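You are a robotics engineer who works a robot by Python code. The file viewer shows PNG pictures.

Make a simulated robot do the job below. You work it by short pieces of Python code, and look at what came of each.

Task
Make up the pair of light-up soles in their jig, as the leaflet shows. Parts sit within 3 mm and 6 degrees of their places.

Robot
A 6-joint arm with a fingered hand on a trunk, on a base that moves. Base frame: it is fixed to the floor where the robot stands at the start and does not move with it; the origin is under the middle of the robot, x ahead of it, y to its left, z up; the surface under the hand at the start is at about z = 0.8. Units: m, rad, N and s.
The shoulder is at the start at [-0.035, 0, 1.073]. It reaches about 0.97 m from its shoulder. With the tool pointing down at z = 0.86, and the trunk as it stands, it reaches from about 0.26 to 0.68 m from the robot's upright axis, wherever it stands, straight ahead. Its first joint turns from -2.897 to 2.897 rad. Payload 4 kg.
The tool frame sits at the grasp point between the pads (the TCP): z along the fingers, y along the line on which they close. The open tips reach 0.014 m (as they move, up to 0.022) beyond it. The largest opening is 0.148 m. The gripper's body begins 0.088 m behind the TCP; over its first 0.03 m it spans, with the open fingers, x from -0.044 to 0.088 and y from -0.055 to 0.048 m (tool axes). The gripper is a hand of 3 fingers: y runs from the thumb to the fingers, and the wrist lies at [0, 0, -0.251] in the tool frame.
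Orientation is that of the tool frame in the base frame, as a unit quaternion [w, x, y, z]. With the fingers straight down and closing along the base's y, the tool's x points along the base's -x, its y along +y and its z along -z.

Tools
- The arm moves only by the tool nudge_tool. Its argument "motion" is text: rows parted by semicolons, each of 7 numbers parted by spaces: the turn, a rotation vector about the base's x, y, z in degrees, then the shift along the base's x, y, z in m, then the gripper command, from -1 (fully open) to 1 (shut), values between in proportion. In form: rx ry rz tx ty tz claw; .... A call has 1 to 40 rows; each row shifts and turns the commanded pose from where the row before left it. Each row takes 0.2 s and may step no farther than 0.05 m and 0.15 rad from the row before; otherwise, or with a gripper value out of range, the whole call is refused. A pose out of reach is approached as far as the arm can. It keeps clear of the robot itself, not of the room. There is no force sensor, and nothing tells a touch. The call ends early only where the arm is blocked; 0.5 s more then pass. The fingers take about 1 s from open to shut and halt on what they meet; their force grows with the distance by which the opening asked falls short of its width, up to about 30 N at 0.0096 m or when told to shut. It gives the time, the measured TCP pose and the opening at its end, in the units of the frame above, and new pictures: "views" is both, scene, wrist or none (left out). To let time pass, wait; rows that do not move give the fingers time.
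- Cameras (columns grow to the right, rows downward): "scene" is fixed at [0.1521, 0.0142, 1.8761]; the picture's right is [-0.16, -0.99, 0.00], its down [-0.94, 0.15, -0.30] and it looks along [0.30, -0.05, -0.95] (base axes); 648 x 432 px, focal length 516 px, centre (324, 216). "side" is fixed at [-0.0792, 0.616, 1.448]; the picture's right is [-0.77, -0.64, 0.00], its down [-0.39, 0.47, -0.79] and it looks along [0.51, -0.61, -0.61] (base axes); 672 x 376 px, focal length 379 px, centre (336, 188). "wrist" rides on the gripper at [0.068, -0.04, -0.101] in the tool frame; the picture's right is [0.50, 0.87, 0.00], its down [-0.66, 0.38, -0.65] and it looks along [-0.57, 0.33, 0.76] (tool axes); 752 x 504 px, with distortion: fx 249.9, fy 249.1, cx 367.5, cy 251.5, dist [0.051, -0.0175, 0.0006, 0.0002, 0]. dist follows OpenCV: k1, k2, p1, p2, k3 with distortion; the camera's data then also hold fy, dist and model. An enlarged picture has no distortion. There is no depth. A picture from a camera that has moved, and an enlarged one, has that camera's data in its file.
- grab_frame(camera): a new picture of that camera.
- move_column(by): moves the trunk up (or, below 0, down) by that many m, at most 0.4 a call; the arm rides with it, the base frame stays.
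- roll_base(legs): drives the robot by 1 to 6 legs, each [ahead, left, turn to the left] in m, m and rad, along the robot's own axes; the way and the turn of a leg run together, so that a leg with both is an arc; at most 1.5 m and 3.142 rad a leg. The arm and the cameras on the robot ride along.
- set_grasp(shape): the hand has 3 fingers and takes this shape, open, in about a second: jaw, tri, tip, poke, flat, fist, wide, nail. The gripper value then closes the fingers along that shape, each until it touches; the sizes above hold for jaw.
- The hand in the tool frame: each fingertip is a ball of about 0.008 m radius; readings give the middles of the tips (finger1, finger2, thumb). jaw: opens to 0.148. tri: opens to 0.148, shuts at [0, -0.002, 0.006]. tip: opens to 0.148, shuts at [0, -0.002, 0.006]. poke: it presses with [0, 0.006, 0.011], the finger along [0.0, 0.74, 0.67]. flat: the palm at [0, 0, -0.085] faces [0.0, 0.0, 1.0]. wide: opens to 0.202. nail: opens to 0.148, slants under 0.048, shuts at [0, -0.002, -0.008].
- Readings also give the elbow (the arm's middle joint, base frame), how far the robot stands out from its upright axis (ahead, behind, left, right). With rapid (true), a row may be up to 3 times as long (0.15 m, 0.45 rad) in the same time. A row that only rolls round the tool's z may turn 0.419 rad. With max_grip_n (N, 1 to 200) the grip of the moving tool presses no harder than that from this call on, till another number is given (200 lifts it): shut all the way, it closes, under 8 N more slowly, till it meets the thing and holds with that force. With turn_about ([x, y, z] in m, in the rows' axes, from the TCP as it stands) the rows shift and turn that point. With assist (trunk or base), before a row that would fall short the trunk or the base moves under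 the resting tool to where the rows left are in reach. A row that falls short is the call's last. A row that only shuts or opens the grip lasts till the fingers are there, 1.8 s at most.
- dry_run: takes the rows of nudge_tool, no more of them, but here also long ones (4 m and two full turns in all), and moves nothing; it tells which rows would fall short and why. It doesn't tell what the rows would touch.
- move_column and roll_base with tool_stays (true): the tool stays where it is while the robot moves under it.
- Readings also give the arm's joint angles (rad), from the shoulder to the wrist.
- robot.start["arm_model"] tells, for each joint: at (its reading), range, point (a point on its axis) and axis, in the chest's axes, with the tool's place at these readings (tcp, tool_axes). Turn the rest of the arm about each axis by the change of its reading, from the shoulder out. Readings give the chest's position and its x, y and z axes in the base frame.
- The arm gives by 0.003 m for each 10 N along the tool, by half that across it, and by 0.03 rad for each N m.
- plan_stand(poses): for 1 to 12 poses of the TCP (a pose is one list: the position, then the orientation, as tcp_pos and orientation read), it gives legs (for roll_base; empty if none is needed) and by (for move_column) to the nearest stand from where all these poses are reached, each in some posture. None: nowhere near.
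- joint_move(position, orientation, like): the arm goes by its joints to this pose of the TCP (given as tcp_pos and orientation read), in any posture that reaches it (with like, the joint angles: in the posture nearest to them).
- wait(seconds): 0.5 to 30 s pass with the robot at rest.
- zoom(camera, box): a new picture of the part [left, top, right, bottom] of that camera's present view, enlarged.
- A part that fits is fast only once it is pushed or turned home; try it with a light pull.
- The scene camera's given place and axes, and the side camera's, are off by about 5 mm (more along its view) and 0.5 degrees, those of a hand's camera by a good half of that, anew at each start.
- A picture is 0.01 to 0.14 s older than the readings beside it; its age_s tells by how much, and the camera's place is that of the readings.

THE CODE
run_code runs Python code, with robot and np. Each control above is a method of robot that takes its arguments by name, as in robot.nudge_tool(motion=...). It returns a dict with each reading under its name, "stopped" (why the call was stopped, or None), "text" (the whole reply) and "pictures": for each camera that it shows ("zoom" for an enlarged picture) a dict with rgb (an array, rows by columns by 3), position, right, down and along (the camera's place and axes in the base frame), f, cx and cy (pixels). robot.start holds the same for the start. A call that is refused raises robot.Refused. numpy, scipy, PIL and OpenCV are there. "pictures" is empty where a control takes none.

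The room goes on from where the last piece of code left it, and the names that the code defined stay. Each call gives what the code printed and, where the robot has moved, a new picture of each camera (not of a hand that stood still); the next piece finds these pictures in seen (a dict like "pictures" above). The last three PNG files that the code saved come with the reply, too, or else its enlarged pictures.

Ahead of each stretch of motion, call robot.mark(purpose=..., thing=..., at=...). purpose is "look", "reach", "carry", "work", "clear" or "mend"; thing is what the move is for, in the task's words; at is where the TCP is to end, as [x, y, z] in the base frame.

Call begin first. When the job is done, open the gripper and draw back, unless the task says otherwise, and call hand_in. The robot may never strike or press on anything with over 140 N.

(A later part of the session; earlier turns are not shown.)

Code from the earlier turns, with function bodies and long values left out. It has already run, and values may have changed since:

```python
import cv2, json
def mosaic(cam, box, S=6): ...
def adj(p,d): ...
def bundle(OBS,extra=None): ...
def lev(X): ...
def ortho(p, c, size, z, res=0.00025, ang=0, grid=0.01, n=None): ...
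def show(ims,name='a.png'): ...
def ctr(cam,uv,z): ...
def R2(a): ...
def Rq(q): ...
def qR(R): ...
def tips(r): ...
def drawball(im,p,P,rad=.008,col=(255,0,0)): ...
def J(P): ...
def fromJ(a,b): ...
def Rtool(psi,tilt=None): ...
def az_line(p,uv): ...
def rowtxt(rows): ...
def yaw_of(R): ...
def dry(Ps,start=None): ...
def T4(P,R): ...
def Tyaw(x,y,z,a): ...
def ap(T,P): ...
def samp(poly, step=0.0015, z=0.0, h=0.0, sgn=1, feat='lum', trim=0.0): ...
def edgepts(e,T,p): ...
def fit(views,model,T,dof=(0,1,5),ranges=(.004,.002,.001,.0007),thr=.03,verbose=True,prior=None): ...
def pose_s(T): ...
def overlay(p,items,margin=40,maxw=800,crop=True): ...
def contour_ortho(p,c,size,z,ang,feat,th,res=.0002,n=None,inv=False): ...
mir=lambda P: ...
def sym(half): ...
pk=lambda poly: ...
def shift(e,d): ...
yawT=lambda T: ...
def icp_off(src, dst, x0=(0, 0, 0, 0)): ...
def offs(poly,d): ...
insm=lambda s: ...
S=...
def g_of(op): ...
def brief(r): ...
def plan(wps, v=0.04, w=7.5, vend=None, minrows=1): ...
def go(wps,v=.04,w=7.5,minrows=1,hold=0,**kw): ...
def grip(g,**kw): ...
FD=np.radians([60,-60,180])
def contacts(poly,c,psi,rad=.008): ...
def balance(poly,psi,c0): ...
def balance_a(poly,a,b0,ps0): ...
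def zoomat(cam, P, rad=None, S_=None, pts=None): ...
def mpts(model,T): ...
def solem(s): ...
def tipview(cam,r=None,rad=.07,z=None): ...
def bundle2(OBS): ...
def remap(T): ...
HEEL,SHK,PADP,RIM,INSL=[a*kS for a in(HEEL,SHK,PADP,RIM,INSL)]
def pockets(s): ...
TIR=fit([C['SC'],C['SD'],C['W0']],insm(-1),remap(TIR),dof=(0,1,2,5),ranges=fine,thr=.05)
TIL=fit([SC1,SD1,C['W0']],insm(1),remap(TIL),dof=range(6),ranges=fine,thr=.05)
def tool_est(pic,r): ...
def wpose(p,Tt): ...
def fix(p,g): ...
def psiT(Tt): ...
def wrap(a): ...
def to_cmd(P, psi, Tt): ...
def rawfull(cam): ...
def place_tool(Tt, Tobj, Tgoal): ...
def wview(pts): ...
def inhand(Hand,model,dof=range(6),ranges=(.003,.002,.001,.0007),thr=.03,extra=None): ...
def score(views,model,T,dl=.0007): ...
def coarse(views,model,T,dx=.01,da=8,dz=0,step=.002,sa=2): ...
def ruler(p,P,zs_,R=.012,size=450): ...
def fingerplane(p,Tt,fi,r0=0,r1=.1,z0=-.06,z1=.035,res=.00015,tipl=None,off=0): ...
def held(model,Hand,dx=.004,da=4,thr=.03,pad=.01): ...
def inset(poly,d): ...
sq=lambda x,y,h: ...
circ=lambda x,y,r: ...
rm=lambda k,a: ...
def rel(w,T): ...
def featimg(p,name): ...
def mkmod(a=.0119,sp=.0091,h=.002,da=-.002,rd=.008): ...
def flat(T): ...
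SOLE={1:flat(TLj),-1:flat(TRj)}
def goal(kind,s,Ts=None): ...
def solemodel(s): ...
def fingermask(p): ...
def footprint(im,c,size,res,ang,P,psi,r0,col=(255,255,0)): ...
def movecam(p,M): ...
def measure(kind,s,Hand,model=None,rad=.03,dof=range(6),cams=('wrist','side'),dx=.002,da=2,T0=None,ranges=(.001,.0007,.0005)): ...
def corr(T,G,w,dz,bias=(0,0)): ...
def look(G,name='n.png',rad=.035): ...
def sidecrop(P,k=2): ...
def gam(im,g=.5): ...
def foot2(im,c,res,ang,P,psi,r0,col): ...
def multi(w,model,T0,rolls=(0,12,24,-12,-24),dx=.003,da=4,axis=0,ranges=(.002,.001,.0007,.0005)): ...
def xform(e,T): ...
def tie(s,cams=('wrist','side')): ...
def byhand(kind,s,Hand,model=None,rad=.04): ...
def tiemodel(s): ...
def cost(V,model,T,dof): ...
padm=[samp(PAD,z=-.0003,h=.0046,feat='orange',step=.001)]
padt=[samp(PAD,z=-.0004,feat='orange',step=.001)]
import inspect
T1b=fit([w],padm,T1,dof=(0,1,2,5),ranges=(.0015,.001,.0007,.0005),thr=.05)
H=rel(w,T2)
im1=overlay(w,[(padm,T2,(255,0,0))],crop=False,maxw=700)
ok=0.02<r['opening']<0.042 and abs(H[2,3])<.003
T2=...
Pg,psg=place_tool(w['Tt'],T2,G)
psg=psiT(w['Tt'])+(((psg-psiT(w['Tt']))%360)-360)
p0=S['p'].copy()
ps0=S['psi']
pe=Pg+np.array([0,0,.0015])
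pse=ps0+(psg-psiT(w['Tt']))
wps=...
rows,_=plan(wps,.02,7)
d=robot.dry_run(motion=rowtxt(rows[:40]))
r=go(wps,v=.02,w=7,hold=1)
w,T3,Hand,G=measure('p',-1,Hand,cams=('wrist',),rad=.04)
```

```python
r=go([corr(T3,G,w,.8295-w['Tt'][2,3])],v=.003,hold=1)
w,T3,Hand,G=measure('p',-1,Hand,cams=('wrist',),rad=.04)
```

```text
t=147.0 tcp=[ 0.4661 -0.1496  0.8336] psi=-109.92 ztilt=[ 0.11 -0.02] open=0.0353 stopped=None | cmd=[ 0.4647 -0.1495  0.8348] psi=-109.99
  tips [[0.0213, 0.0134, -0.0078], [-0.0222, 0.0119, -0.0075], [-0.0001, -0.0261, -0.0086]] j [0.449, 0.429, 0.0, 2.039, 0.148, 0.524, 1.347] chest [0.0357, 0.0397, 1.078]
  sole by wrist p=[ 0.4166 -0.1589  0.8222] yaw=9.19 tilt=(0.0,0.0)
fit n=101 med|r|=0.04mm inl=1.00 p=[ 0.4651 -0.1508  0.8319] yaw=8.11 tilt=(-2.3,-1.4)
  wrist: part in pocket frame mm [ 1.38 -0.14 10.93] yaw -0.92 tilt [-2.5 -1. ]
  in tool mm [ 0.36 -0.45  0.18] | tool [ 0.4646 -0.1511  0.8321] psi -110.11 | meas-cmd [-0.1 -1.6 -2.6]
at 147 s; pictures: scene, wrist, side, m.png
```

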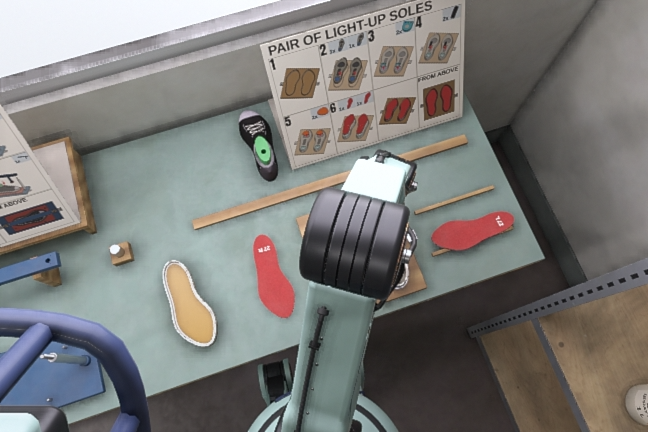

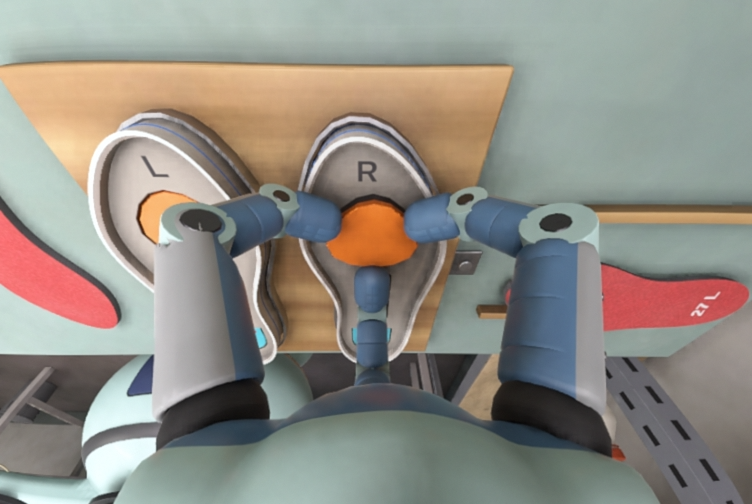

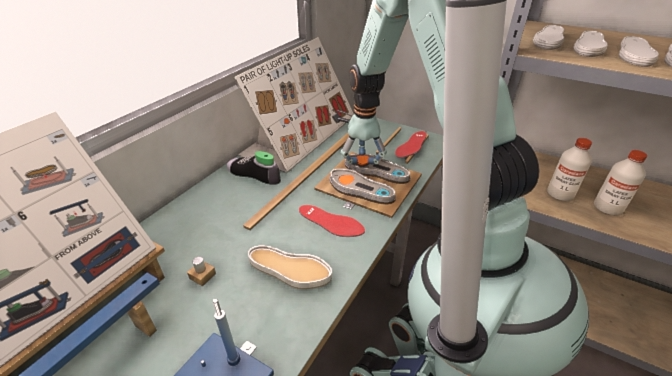

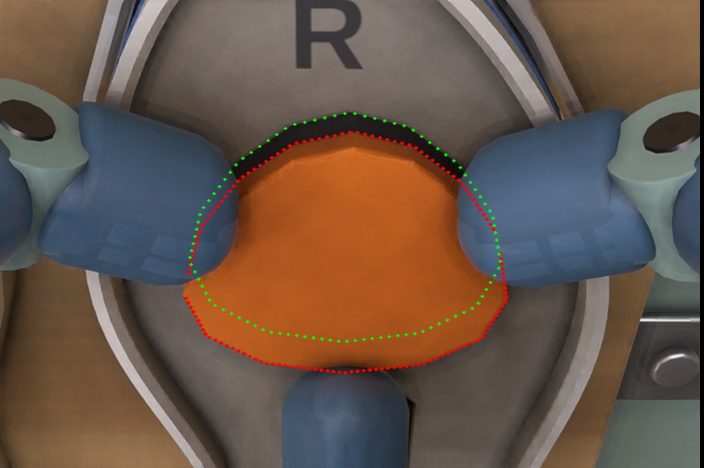

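```python
r=go([corr(T3,G,w,.8292-w['Tt'][2,3],bias=(.0002,0))],v=.003,hold=1)
w,T3,Hand,G=measure('p',-1,Hand,cams=('wrist',),rad=.04)
```

```text
t=147.7 tcp=[ 0.4641 -0.1489  0.83  ] psi=-109.23 ztilt=[ 0.11 -0.02] open=0.0353 stopped=None | cmd=[ 0.4635 -0.1495  0.8318] psi=-109.07
  tips [[0.0213, 0.0134, -0.0078], [-0.0222, 0.0119, -0.0075], [-0.0001, -0.0261, -0.0086]] j [0.449, 0.435, 0.0, 2.042, 0.15, 0.515, 1.33] chest [0.0356, 0.0397, 1.078]
  sole by wrist p=[ 0.4144 -0.1607  0.818 ] yaw=9.54 tilt=(0.0,0.0)
fit n=102 med|r|=0.04mm inl=0.99 p=[ 0.4659 -0.1498  0.8325] yaw=8.50 tilt=(-2.3,-1.3)
  wrist: part in pocket frame mm [ 2.33  0.74 11.46] yaw -0.53 tilt [-2.5 -0.9]
  in tool mm [ 0.35 -0.45  0.19] | tool [ 0.4654 -0.1501  0.8327] psi -109.64 | meas-cmd [ 1.9 -0.5  0.8]
at 148 s; pictures: scene, wrist, side, m.png
```

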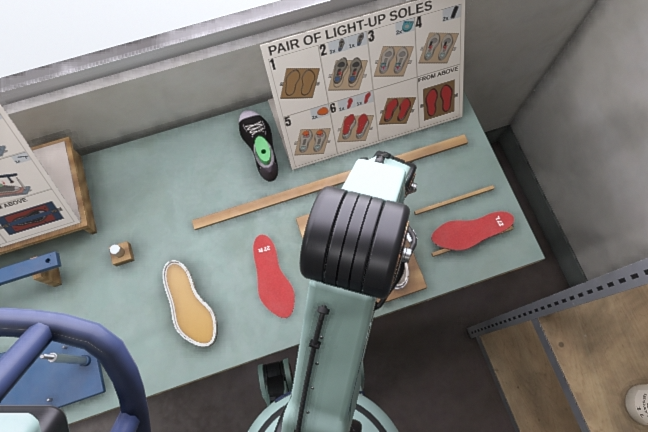

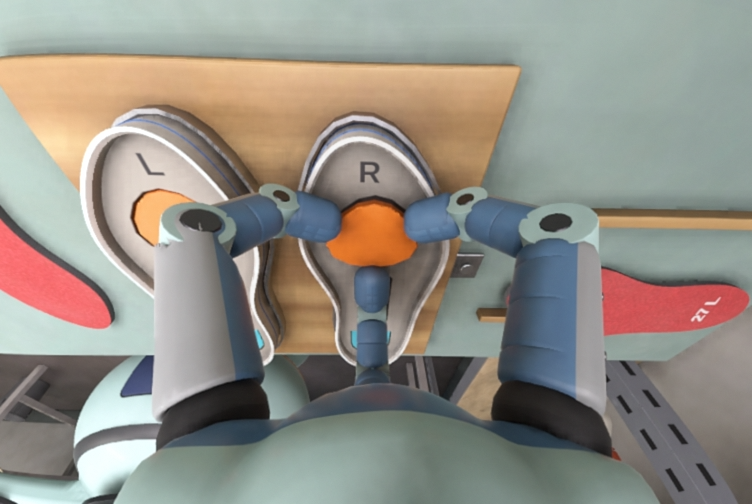

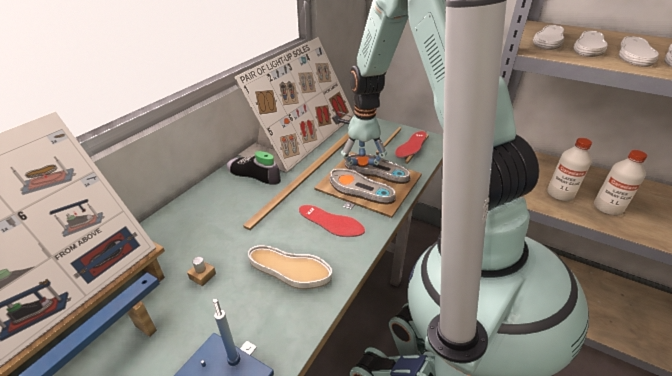

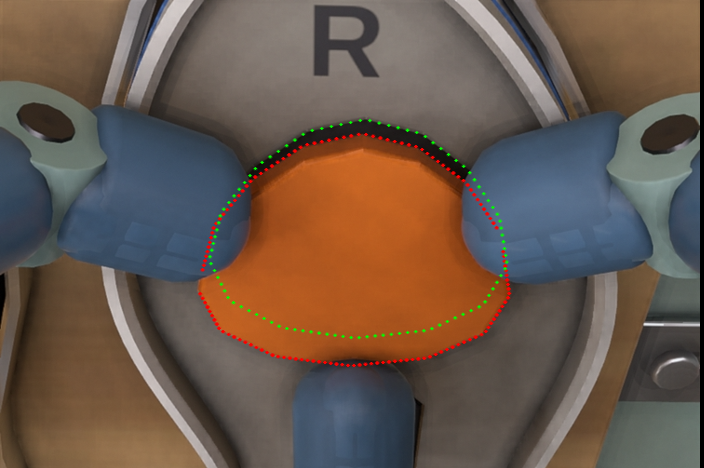

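```python
s=-1
zw=zoomat('wrist',None,pts=mpts(solemodel(s),SOLE[s]));zc=zoomat('wrist',G[:3,3],.04)
def rimmodel(s): return [samp(RIM if s>0 else mir(RIM),z=.0075,sgn=0,feat='white',step=.002)]
for z0 in (.819,.821,.823):
    T0=SOLE[s].copy();T0[2,3]=z0;T0[:2,3]=[.4154+(z0-.821)*.45,-.1600+(z0-.821)*.2]
    Ts=fit([zw,zc],solemodel(s),T0,dof=(0,1,2,5),ranges=(.002,.0012,.0008,.0005))
Tp=fit([zc],padm,zc['Tt']@Hand,dof=range(6),ranges=(.001,.0007,.0005),thr=.05)
E=np.linalg.inv(goal('p',s,Ts))@Tp;print(np.round(E[:3,3]*1000,2),np.degrees(yawT(E)),zc['Tt'][:3,3])
show([overlay(zw,[(solemodel(s),Ts,(0,255,0))],crop=False,maxw=752),overlay(zc,[(solemodel(s),Ts,(0,255,0)),(padm,Tp,(255,0,0))],crop=False,maxw=752)],'a.png')
```

```text
fit n=379 med|r|=0.10mm inl=0.97 p=[ 0.4162 -0.16    0.8214] yaw=9.24 tilt=(0.0,0.0)
fit n=379 med|r|=0.09mm inl=0.97 p=[ 0.4162 -0.16    0.8214] yaw=9.24 tilt=(0.0,0.0)
fit n=379 med|r|=0.10mm inl=0.97 p=[ 0.4162 -0.16    0.8214] yaw=9.24 tilt=(0.0,0.0)
fit n=101 med|r|=0.03mm inl=1.00 p=[ 0.4648 -0.1494  0.8294] yaw=8.92 tilt=(-2.3,-1.4)
[0.38 0.54 8.07] -0.3168289857698805 [ 0.4643 -0.1497  0.8296]
at 148 s; pictures: a.png
```

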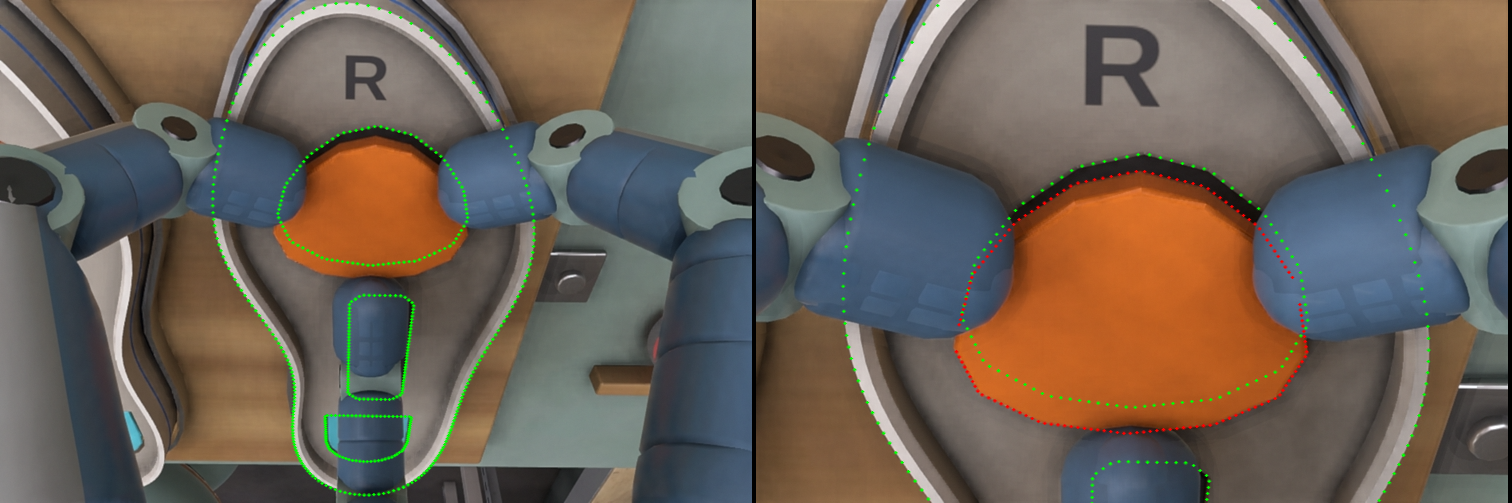

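```python
TsR=Ts.copy()
robot.mark(purpose='clear',thing='second orange pad',at=[float(v) for v in S['p']])
r=grip(g_of(.043))
zw=zoomat('wrist',None,pts=mpts(solemodel(s),SOLE[s]));zc=zoomat('wrist',G[:3,3],.04)
Ts=fit([zw,zc],solemodel(s)[:2]+solemodel(s)[3:],TsR,dof=(0,1,2,5),ranges=(.002,.0012,.0008,.0005))
Gp=goal('p',s,Ts)
Tp=fit([zc],padt,Gp,dof=range(6),ranges=(.001,.0007,.0005),thr=.05)
E=np.linalg.inv(Gp)@Tp;print(np.round(E[:3,3]*1000,2),np.degrees(yawT(E)),np.degrees(E[:2,2]))
show([zc['rgb'],sidecrop(G[:3,3])],'a.png')
```

```text
t=149.0 tcp=[ 0.464  -0.1488  0.8303] psi=-109.23 ztilt=[ 0.11 -0.02] open=0.0419 stopped=None | cmd=[ 0.4635 -0.1495  0.8318] psi=-109.07
  tips [[0.0256, 0.0136, -0.0084], [-0.0245, 0.0138, -0.0075], [-0.0002, -0.0295, -0.0087]] j [0.45, 0.433, 0.0, 2.042, 0.15, 0.515, 1.33] chest [0.0356, 0.0397, 1.078]
fit n=320 med|r|=0.07mm inl=0.96 p=[ 0.4166 -0.1599  0.8214] yaw=9.13 tilt=(0.0,0.0)
fit n=124 med|r|=0.03mm inl=0.97 p=[ 0.4657 -0.1496  0.8228] yaw=8.66 tilt=(0.4,-1.6)
[0.89 0.23 1.34] -0.475424674895866 [ 0.1296 -1.6304]
at 149 s; pictures: scene, wrist, side, a.png
```

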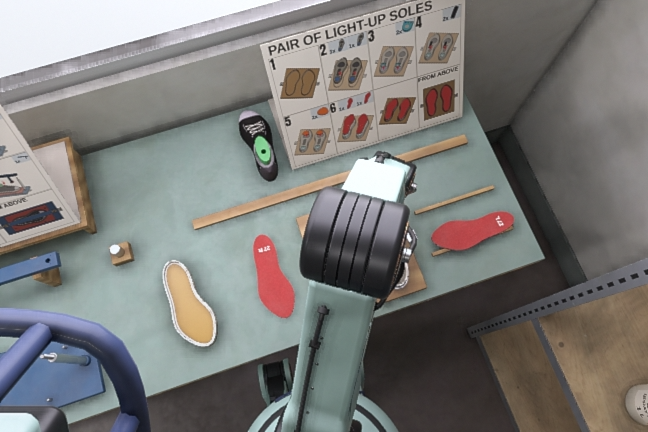

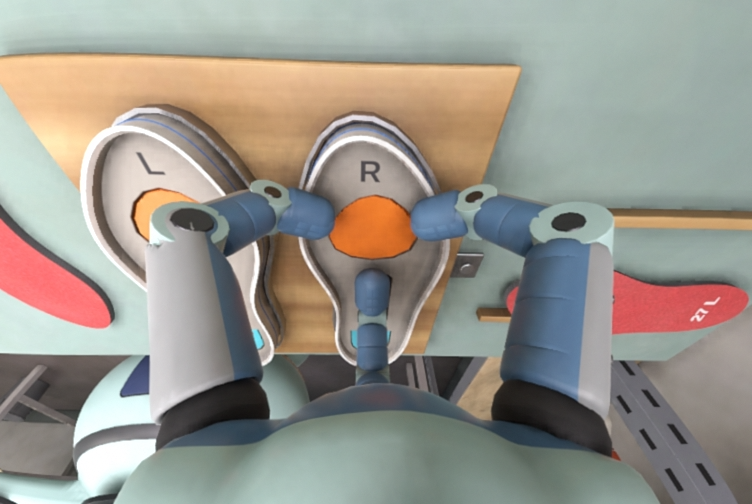

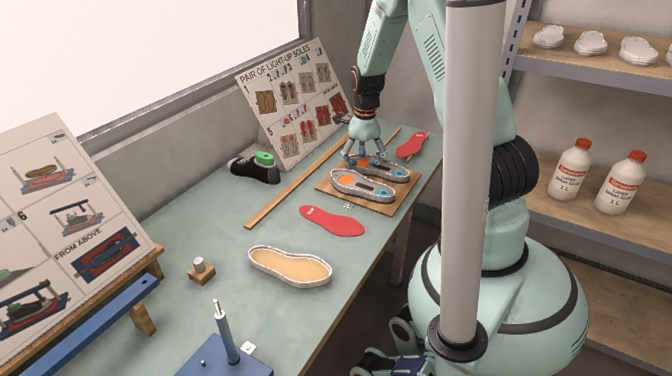

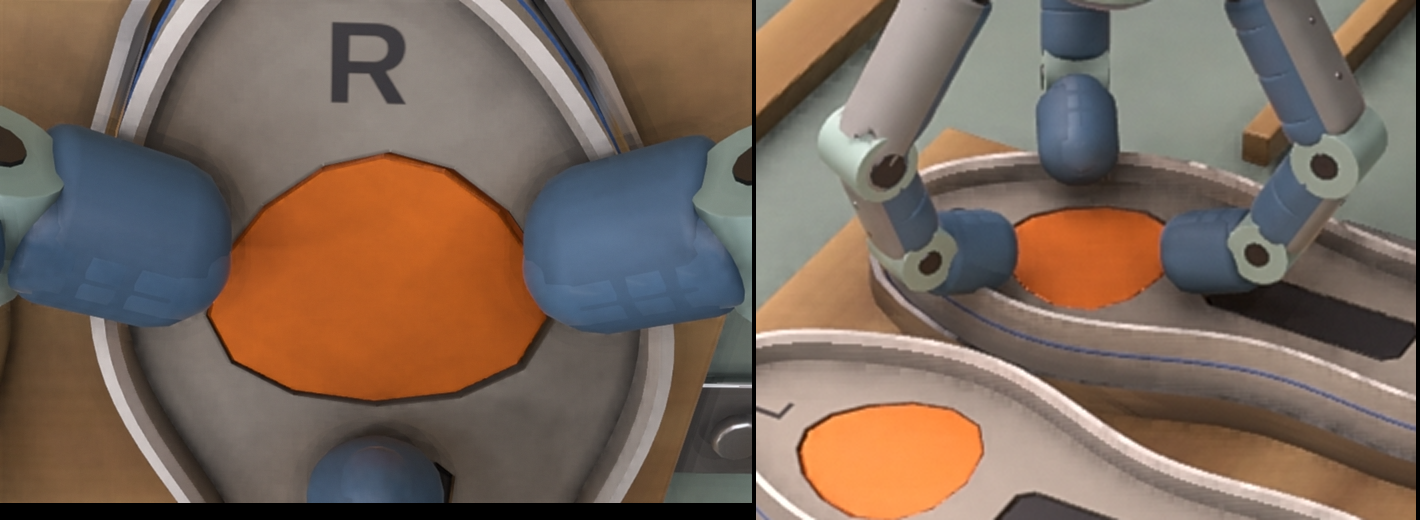

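```python
G1=goal('p',1)
a=zoomat('wrist',Gp[:3,3],.024);b=zoomat('side',(G1[:3,3]+Gp[:3,3])/2,.06);c=zoomat('wrist',G1[:3,3],.025)
show([gam(a['rgb'],.7),gam(c['rgb'],.8)],'a.png');show([cv2.resize(b['rgb'],None,fx=2,fy=2,interpolation=cv2.INTER_CUBIC)],'b.png')
```

```text
at 149 s; pictures: a.png, b.png
```

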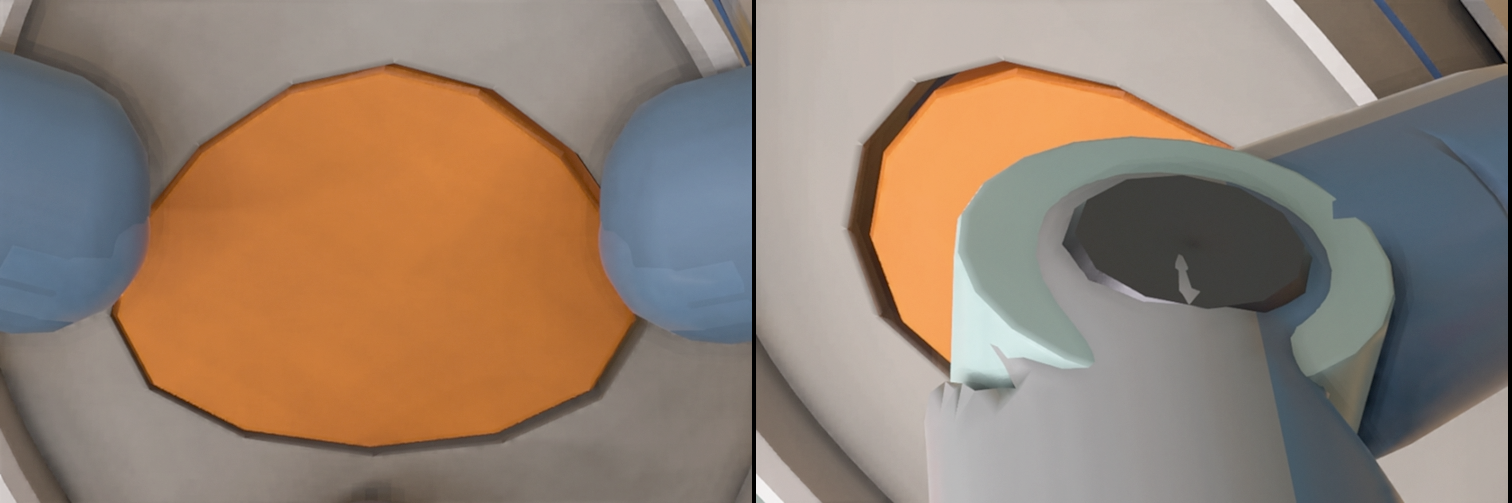

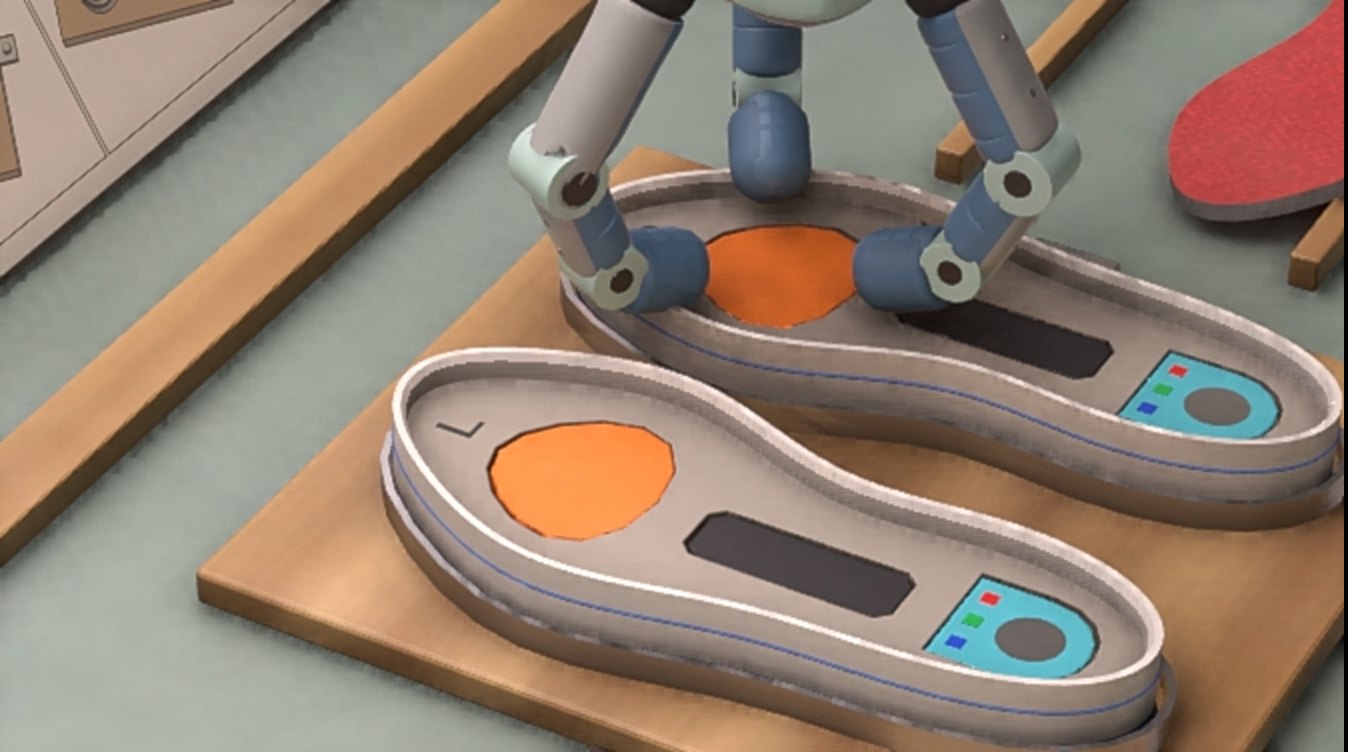

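```python
SOLE[-1]=Ts.copy();print(pose_s(SOLE[-1]),pose_s(SOLE[1]),pose_s(TIL),pose_s(TIR))
ptsL=mpts(insm(1),TIL)
vs=zoomat('scene',TIL[:3,3],.115);vd=zoomat('side',TIL[:3,3],.115);vw=zoomat('wrist',None,pts=ptsL)
print(len(INSL),INSL.min(0),INSL.max(0));print(np.round(INSL*1000,1).tolist())
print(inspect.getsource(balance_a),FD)
show([overlay(v,[(insm(1),TIL,(0,255,0))],margin=70,maxw=750) for v in (vs,vd)],'a.png');show([overlay(vw,[(insm(1),TIL,(0,255,0))],crop=False,maxw=1100)],'b.png')
```

```text
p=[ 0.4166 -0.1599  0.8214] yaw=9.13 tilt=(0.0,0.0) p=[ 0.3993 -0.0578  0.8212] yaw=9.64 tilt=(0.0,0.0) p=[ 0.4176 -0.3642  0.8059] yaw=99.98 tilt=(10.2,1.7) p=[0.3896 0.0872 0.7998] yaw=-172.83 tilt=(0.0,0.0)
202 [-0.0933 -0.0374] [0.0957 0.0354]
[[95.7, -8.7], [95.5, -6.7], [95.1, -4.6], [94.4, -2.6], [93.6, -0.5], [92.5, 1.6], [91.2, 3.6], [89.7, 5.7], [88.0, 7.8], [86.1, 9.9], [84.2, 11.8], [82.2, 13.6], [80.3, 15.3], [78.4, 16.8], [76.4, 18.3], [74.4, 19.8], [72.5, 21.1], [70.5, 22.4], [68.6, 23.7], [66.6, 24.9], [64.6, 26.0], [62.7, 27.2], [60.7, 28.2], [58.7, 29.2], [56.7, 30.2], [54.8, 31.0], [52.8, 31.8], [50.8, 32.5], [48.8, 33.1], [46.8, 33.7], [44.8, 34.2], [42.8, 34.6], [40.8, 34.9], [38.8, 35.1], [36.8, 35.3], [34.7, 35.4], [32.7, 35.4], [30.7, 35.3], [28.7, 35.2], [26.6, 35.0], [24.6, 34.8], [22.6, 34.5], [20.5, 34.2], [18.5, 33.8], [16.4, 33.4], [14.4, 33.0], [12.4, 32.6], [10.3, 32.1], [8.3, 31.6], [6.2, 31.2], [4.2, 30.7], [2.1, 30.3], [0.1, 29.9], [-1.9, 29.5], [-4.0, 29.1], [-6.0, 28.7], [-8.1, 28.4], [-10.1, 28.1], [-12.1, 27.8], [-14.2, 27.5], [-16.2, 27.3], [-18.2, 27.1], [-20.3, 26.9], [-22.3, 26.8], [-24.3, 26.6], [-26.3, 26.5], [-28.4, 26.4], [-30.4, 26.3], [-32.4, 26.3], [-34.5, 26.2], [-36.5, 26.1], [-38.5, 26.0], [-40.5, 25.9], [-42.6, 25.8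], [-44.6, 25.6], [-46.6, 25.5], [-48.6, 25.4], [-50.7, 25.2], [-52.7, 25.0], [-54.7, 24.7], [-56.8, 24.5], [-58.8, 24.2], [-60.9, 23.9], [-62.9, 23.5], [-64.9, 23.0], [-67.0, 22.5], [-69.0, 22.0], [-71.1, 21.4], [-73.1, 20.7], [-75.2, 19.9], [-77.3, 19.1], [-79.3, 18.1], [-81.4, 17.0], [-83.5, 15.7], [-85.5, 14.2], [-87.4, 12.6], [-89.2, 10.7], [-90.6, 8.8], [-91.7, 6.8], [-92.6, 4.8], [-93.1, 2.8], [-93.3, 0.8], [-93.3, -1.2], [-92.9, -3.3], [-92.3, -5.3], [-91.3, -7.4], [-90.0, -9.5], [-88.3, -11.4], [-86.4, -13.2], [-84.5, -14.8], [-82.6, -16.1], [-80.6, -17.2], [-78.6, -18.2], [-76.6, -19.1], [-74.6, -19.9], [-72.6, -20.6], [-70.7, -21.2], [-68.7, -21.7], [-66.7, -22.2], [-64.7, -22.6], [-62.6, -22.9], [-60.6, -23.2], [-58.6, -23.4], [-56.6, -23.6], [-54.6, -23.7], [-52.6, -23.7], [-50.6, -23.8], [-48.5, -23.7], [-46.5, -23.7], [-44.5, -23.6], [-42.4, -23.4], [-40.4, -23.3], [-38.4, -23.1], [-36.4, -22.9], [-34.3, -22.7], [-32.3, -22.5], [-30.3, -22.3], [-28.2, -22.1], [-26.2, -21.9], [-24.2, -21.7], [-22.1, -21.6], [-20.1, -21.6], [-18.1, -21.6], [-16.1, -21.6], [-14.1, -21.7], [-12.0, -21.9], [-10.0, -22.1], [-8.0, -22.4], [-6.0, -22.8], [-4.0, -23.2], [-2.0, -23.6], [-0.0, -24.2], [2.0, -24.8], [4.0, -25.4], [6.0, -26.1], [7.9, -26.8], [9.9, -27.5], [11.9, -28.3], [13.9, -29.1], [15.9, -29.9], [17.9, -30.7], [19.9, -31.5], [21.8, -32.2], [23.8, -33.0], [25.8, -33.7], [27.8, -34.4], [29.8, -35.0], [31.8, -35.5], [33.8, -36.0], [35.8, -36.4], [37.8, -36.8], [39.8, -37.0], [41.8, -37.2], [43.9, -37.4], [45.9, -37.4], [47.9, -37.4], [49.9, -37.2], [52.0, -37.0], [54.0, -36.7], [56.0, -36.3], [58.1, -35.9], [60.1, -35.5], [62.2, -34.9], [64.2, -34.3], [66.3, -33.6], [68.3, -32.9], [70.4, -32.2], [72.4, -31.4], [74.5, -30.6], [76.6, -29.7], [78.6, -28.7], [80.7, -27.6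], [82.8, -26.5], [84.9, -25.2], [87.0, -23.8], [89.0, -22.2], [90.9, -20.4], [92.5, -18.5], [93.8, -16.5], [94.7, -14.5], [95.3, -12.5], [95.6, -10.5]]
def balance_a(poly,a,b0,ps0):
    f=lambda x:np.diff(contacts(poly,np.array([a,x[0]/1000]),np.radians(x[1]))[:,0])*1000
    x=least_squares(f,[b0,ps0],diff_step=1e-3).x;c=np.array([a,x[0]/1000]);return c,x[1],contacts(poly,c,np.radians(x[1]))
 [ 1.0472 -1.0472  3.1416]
at 149 s; pictures: a.png, b.png
```

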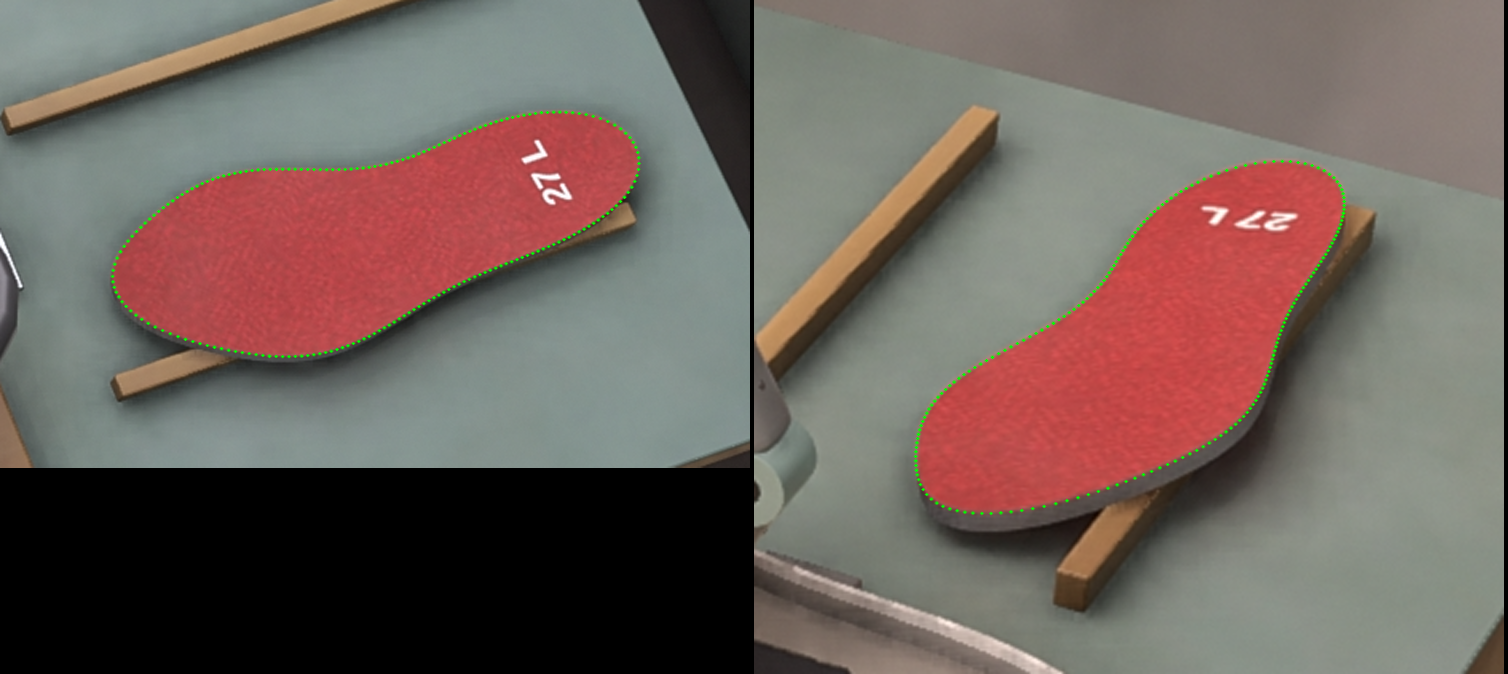

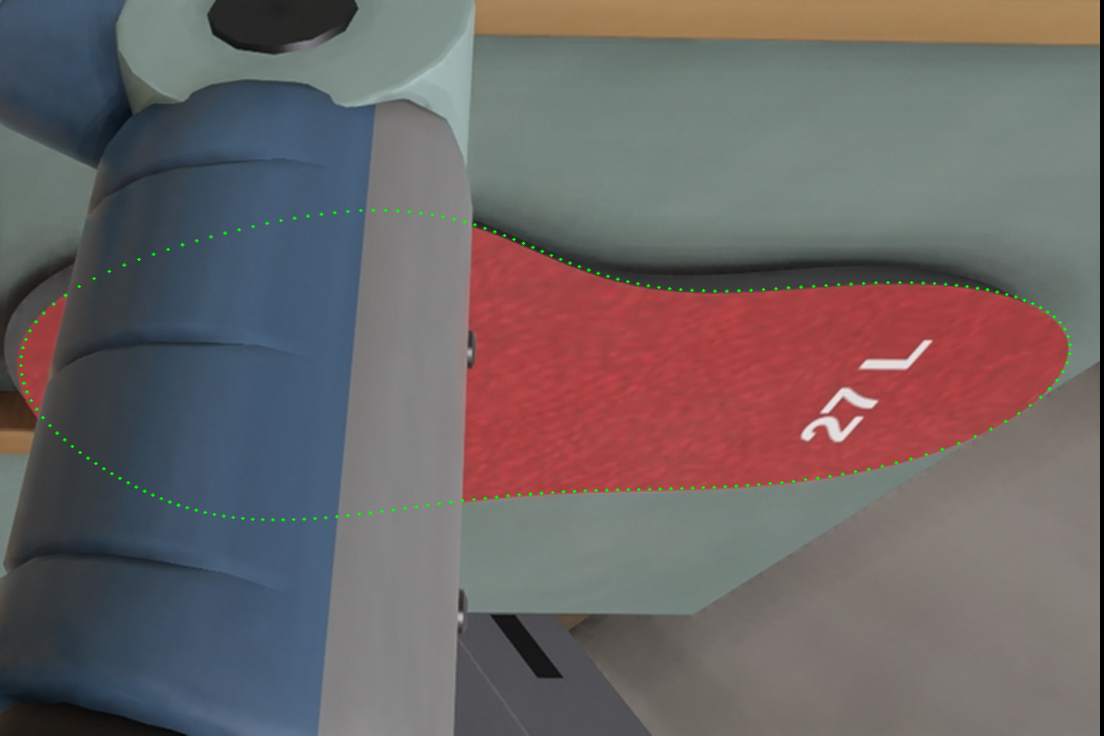

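```python
x,y=INSL.T;cr=x*np.roll(y,-1)-np.roll(x,-1)*y;COM=np.array([((x+np.roll(x,-1))*cr).sum(),((y+np.roll(y,-1))*cr).sum()])/(3*cr.sum());print('COM',COM*1000,'area',cr.sum()/2)
for nm,ps0,b0 in (('single medial',97,12),('single lateral',-100,-10)):
  for a in (-.015,-.01,-.005,0,.005):
    best=None
    for ps in np.arange(ps0-20,ps0+20,.5):
        pass
    c,ps,ct=balance_a(INSL,a,b0,ps0);print(nm,'a',a,'c',np.round(c*1000,1),'psi %.1f'%ps,'r',np.round(ct[:,0]*1000,1),'ang',np.round(ct[:,1]))
TIL2=fit([vs,vd,vw],insm(1),TIL,dof=range(6),ranges=(.002,.001,.0007),thr=.05)
```

```text
COM [ 6.6392 -0.3096] area 0.009662968667932377
single medial a -0.015 c [-15.   14.9] psi 97.2 r [45.5 45.5 45.5] ang [-61.  61. -17.]
single medial a -0.01 c [-10.   14.9] psi 97.2 r [46.6 46.6 46.6] ang [-62.  58. -20.]
single medial a -0.005 c [-5.  14.7] psi 96.9 r [47.8 47.8 47.8] ang [-64.  53. -25.]
single medial a 0 c [ 0.  14.1] psi 96.4 r [48.8 48.8 48.8] ang [-64.  49. -28.]
single medial a 0.005 c [ 5.  13.3] psi 95.6 r [49.7 49.7 49.7] ang [-63.  43. -28.]
single lateral a -0.015 c [-15.  -12.2] psi -97.0 r [48.9 48.9 48.9] ang [-71.  60.  17.]
single lateral a -0.01 c [-10.  -12.5] psi -97.7 r [50.3 50.3 50.3] ang [-66.  65.  20.]
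single lateral a -0.005 c [ -5.  -12.6] psi -98.2 r [51.6 51.6 51.6] ang [-61.  67.  20.]
single lateral a 0 c [  0.  -12.4] psi -98.5 r [52.7 52.7 52.7] ang [-57.  68.  22.]
single lateral a 0.005 c [  5. -12.] psi -98.6 r [53.5 53.5 53.5] ang [-50.  71.  20.]
fit n=531 med|r|=0.08mm inl=0.99 p=[ 0.4175 -0.364   0.8061] yaw=99.99 tilt=(10.4,1.7)
at 149 s; pictures: none, as the robot has not moved
```

```python
TIL=TIL2.copy();nL=TIL[:3,2];tv=np.cross([0,0,1],nL);tv=np.degrees(tv/np.linalg.norm(tv)*np.arccos(nL[2]));print(tv)
cL=ap(TIL,[-.005,.013,0]);Ph=cL+nL*.045;print(cL,Ph)
robot.mark(purpose='reach',thing='left insole (27 L)',at=[float(v) for v in cL])
wps=[dict(d=[0,0,.02],v=.012),dict(p=(S['p']+Ph)/2*[1,1,0]+[0,0,.875],psi=-76,g=g_of(.056),tilt=tv*.45),dict(p=Ph+[0,0,.002],psi=-43,g=g_of(.068),tilt=tv)]
rows,_=plan(wps,.03,7.5);d=robot.dry_run(motion=rowtxt(rows));print(len(rows),d['text'][:200])
if 'every row' in d['text']:
    r=go(wps,v=.03,hold=1)
```

```text
[-1.7231 10.3804  0.    ]
[ 0.4058 -0.3712  0.8084] [ 0.4139 -0.3698  0.8527]
14 every row is in reach
fingertips at the last pose, as now bent (base frame): [[0.443, -0.361, 0.857], [0.41, -0.397, 0.863], [0.395, -0.349, 0.865]]
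t=152.3 tcp=[ 0.4161 -0.3699  0.8524] psi=-43.36 ztilt=[-10.25  -1.61] open=0.0680 stopped=None | cmd=[ 0.4139 -0.3698  0.8547] psi=-43.00
  tips [[0.036, 0.0214, 0.0033], [-0.0365, 0.0207, 0.004], [0.0, -0.0417, 0.0028]] j [0.808, 0.661, 0.0, 1.562, -0.035, 0.906, -0.035] chest [0.0356, 0.0396, 1.078]
at 152 s; pictures: scene, wrist, side
```

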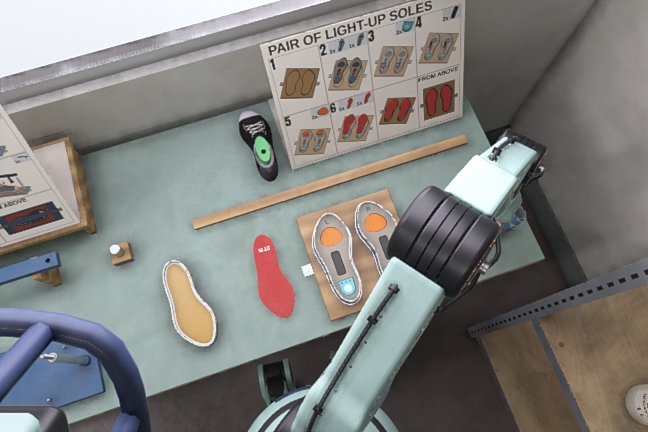

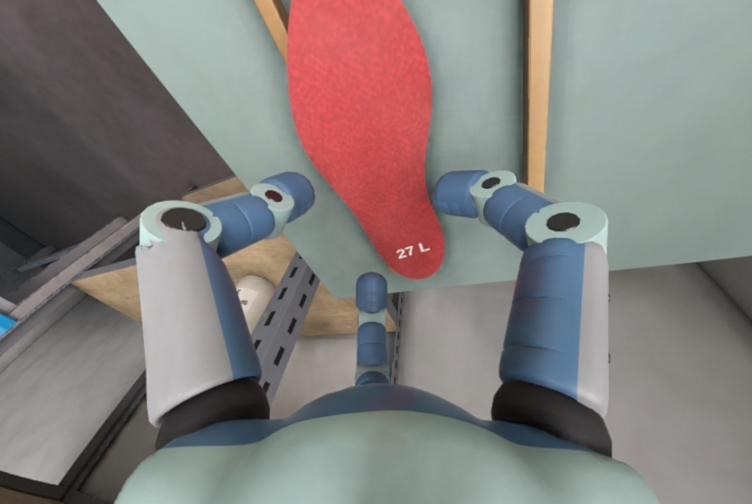

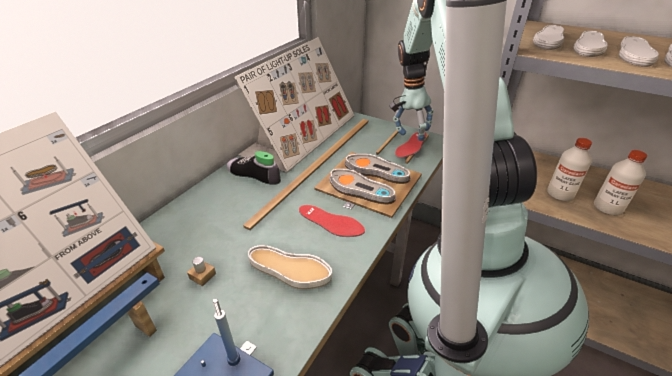

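```python
r=S['last'];wf=rawfull('wrist');Tt=wf['Tt'];tl=np.array(r['fingertips'])
ims=[]
for fi in (0,2):
    zz=zoomat('wrist',ap(Tt,tl[fi]*[1.15,1.15,1]),.033);ims.append(gam(fingerplane(zz,Tt,fi,r0=.02,r1=.085,z0=-.04,z1=.03,res=.00012,tipl=tl[fi]),.7))
show(ims,'a.png')
zs=zoomat('side',Tt[:3,3],.07);im=zs['rgb'].copy()
for P in tips(r): drawball(im,zs,P)
show([cv2.resize(gam(im,.8),None,fx=2,fy=2,interpolation=cv2.INTER_CUBIC)],'b.png')
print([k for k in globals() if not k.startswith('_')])
```

```text
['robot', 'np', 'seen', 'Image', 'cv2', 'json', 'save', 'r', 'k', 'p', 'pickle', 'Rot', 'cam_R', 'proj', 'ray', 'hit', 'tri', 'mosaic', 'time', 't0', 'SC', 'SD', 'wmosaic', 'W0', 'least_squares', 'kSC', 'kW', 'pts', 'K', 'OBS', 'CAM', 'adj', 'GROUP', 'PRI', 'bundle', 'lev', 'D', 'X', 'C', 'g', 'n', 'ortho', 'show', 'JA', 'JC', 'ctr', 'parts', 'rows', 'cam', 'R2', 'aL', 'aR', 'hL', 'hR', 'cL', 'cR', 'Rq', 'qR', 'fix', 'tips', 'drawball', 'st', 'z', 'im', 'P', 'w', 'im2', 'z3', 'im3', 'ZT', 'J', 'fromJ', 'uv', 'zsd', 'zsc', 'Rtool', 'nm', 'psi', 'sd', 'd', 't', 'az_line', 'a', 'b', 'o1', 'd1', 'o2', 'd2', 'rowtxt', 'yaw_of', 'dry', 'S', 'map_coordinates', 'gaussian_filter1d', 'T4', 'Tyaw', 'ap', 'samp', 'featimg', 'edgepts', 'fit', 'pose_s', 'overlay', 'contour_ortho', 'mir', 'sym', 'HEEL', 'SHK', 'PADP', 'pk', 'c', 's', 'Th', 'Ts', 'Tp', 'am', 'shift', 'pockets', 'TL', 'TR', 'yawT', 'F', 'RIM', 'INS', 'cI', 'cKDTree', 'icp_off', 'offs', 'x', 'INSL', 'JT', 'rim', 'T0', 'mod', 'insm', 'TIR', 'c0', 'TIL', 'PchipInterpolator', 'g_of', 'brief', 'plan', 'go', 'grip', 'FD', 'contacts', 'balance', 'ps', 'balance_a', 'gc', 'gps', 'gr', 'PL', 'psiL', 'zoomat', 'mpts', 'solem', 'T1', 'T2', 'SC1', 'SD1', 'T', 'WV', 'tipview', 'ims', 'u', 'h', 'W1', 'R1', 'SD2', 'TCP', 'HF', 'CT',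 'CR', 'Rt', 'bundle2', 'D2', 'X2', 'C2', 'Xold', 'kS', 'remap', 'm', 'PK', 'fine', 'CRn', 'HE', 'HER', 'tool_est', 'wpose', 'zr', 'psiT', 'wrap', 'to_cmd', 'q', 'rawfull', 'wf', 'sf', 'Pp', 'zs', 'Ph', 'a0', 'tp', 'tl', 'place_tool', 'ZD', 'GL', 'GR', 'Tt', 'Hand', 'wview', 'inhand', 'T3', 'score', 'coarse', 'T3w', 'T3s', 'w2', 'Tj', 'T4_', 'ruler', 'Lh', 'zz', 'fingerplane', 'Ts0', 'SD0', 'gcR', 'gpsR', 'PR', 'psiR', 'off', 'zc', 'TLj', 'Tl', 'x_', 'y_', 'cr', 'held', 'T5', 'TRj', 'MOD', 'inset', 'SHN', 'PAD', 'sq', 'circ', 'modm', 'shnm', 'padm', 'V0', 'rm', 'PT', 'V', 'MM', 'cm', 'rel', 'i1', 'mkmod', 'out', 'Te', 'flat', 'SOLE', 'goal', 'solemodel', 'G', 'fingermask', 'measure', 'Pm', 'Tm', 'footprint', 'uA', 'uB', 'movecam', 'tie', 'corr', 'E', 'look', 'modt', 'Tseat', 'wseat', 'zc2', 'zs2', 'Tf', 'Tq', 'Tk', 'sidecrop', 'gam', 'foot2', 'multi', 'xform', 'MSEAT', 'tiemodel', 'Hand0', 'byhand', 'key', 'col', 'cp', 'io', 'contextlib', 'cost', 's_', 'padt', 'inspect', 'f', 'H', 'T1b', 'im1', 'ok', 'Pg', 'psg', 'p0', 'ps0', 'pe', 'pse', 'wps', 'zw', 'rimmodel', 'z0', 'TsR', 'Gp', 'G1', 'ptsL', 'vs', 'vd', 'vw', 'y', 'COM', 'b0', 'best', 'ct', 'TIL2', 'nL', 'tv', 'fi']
at 152 s; pictures: a.png, b.png
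```

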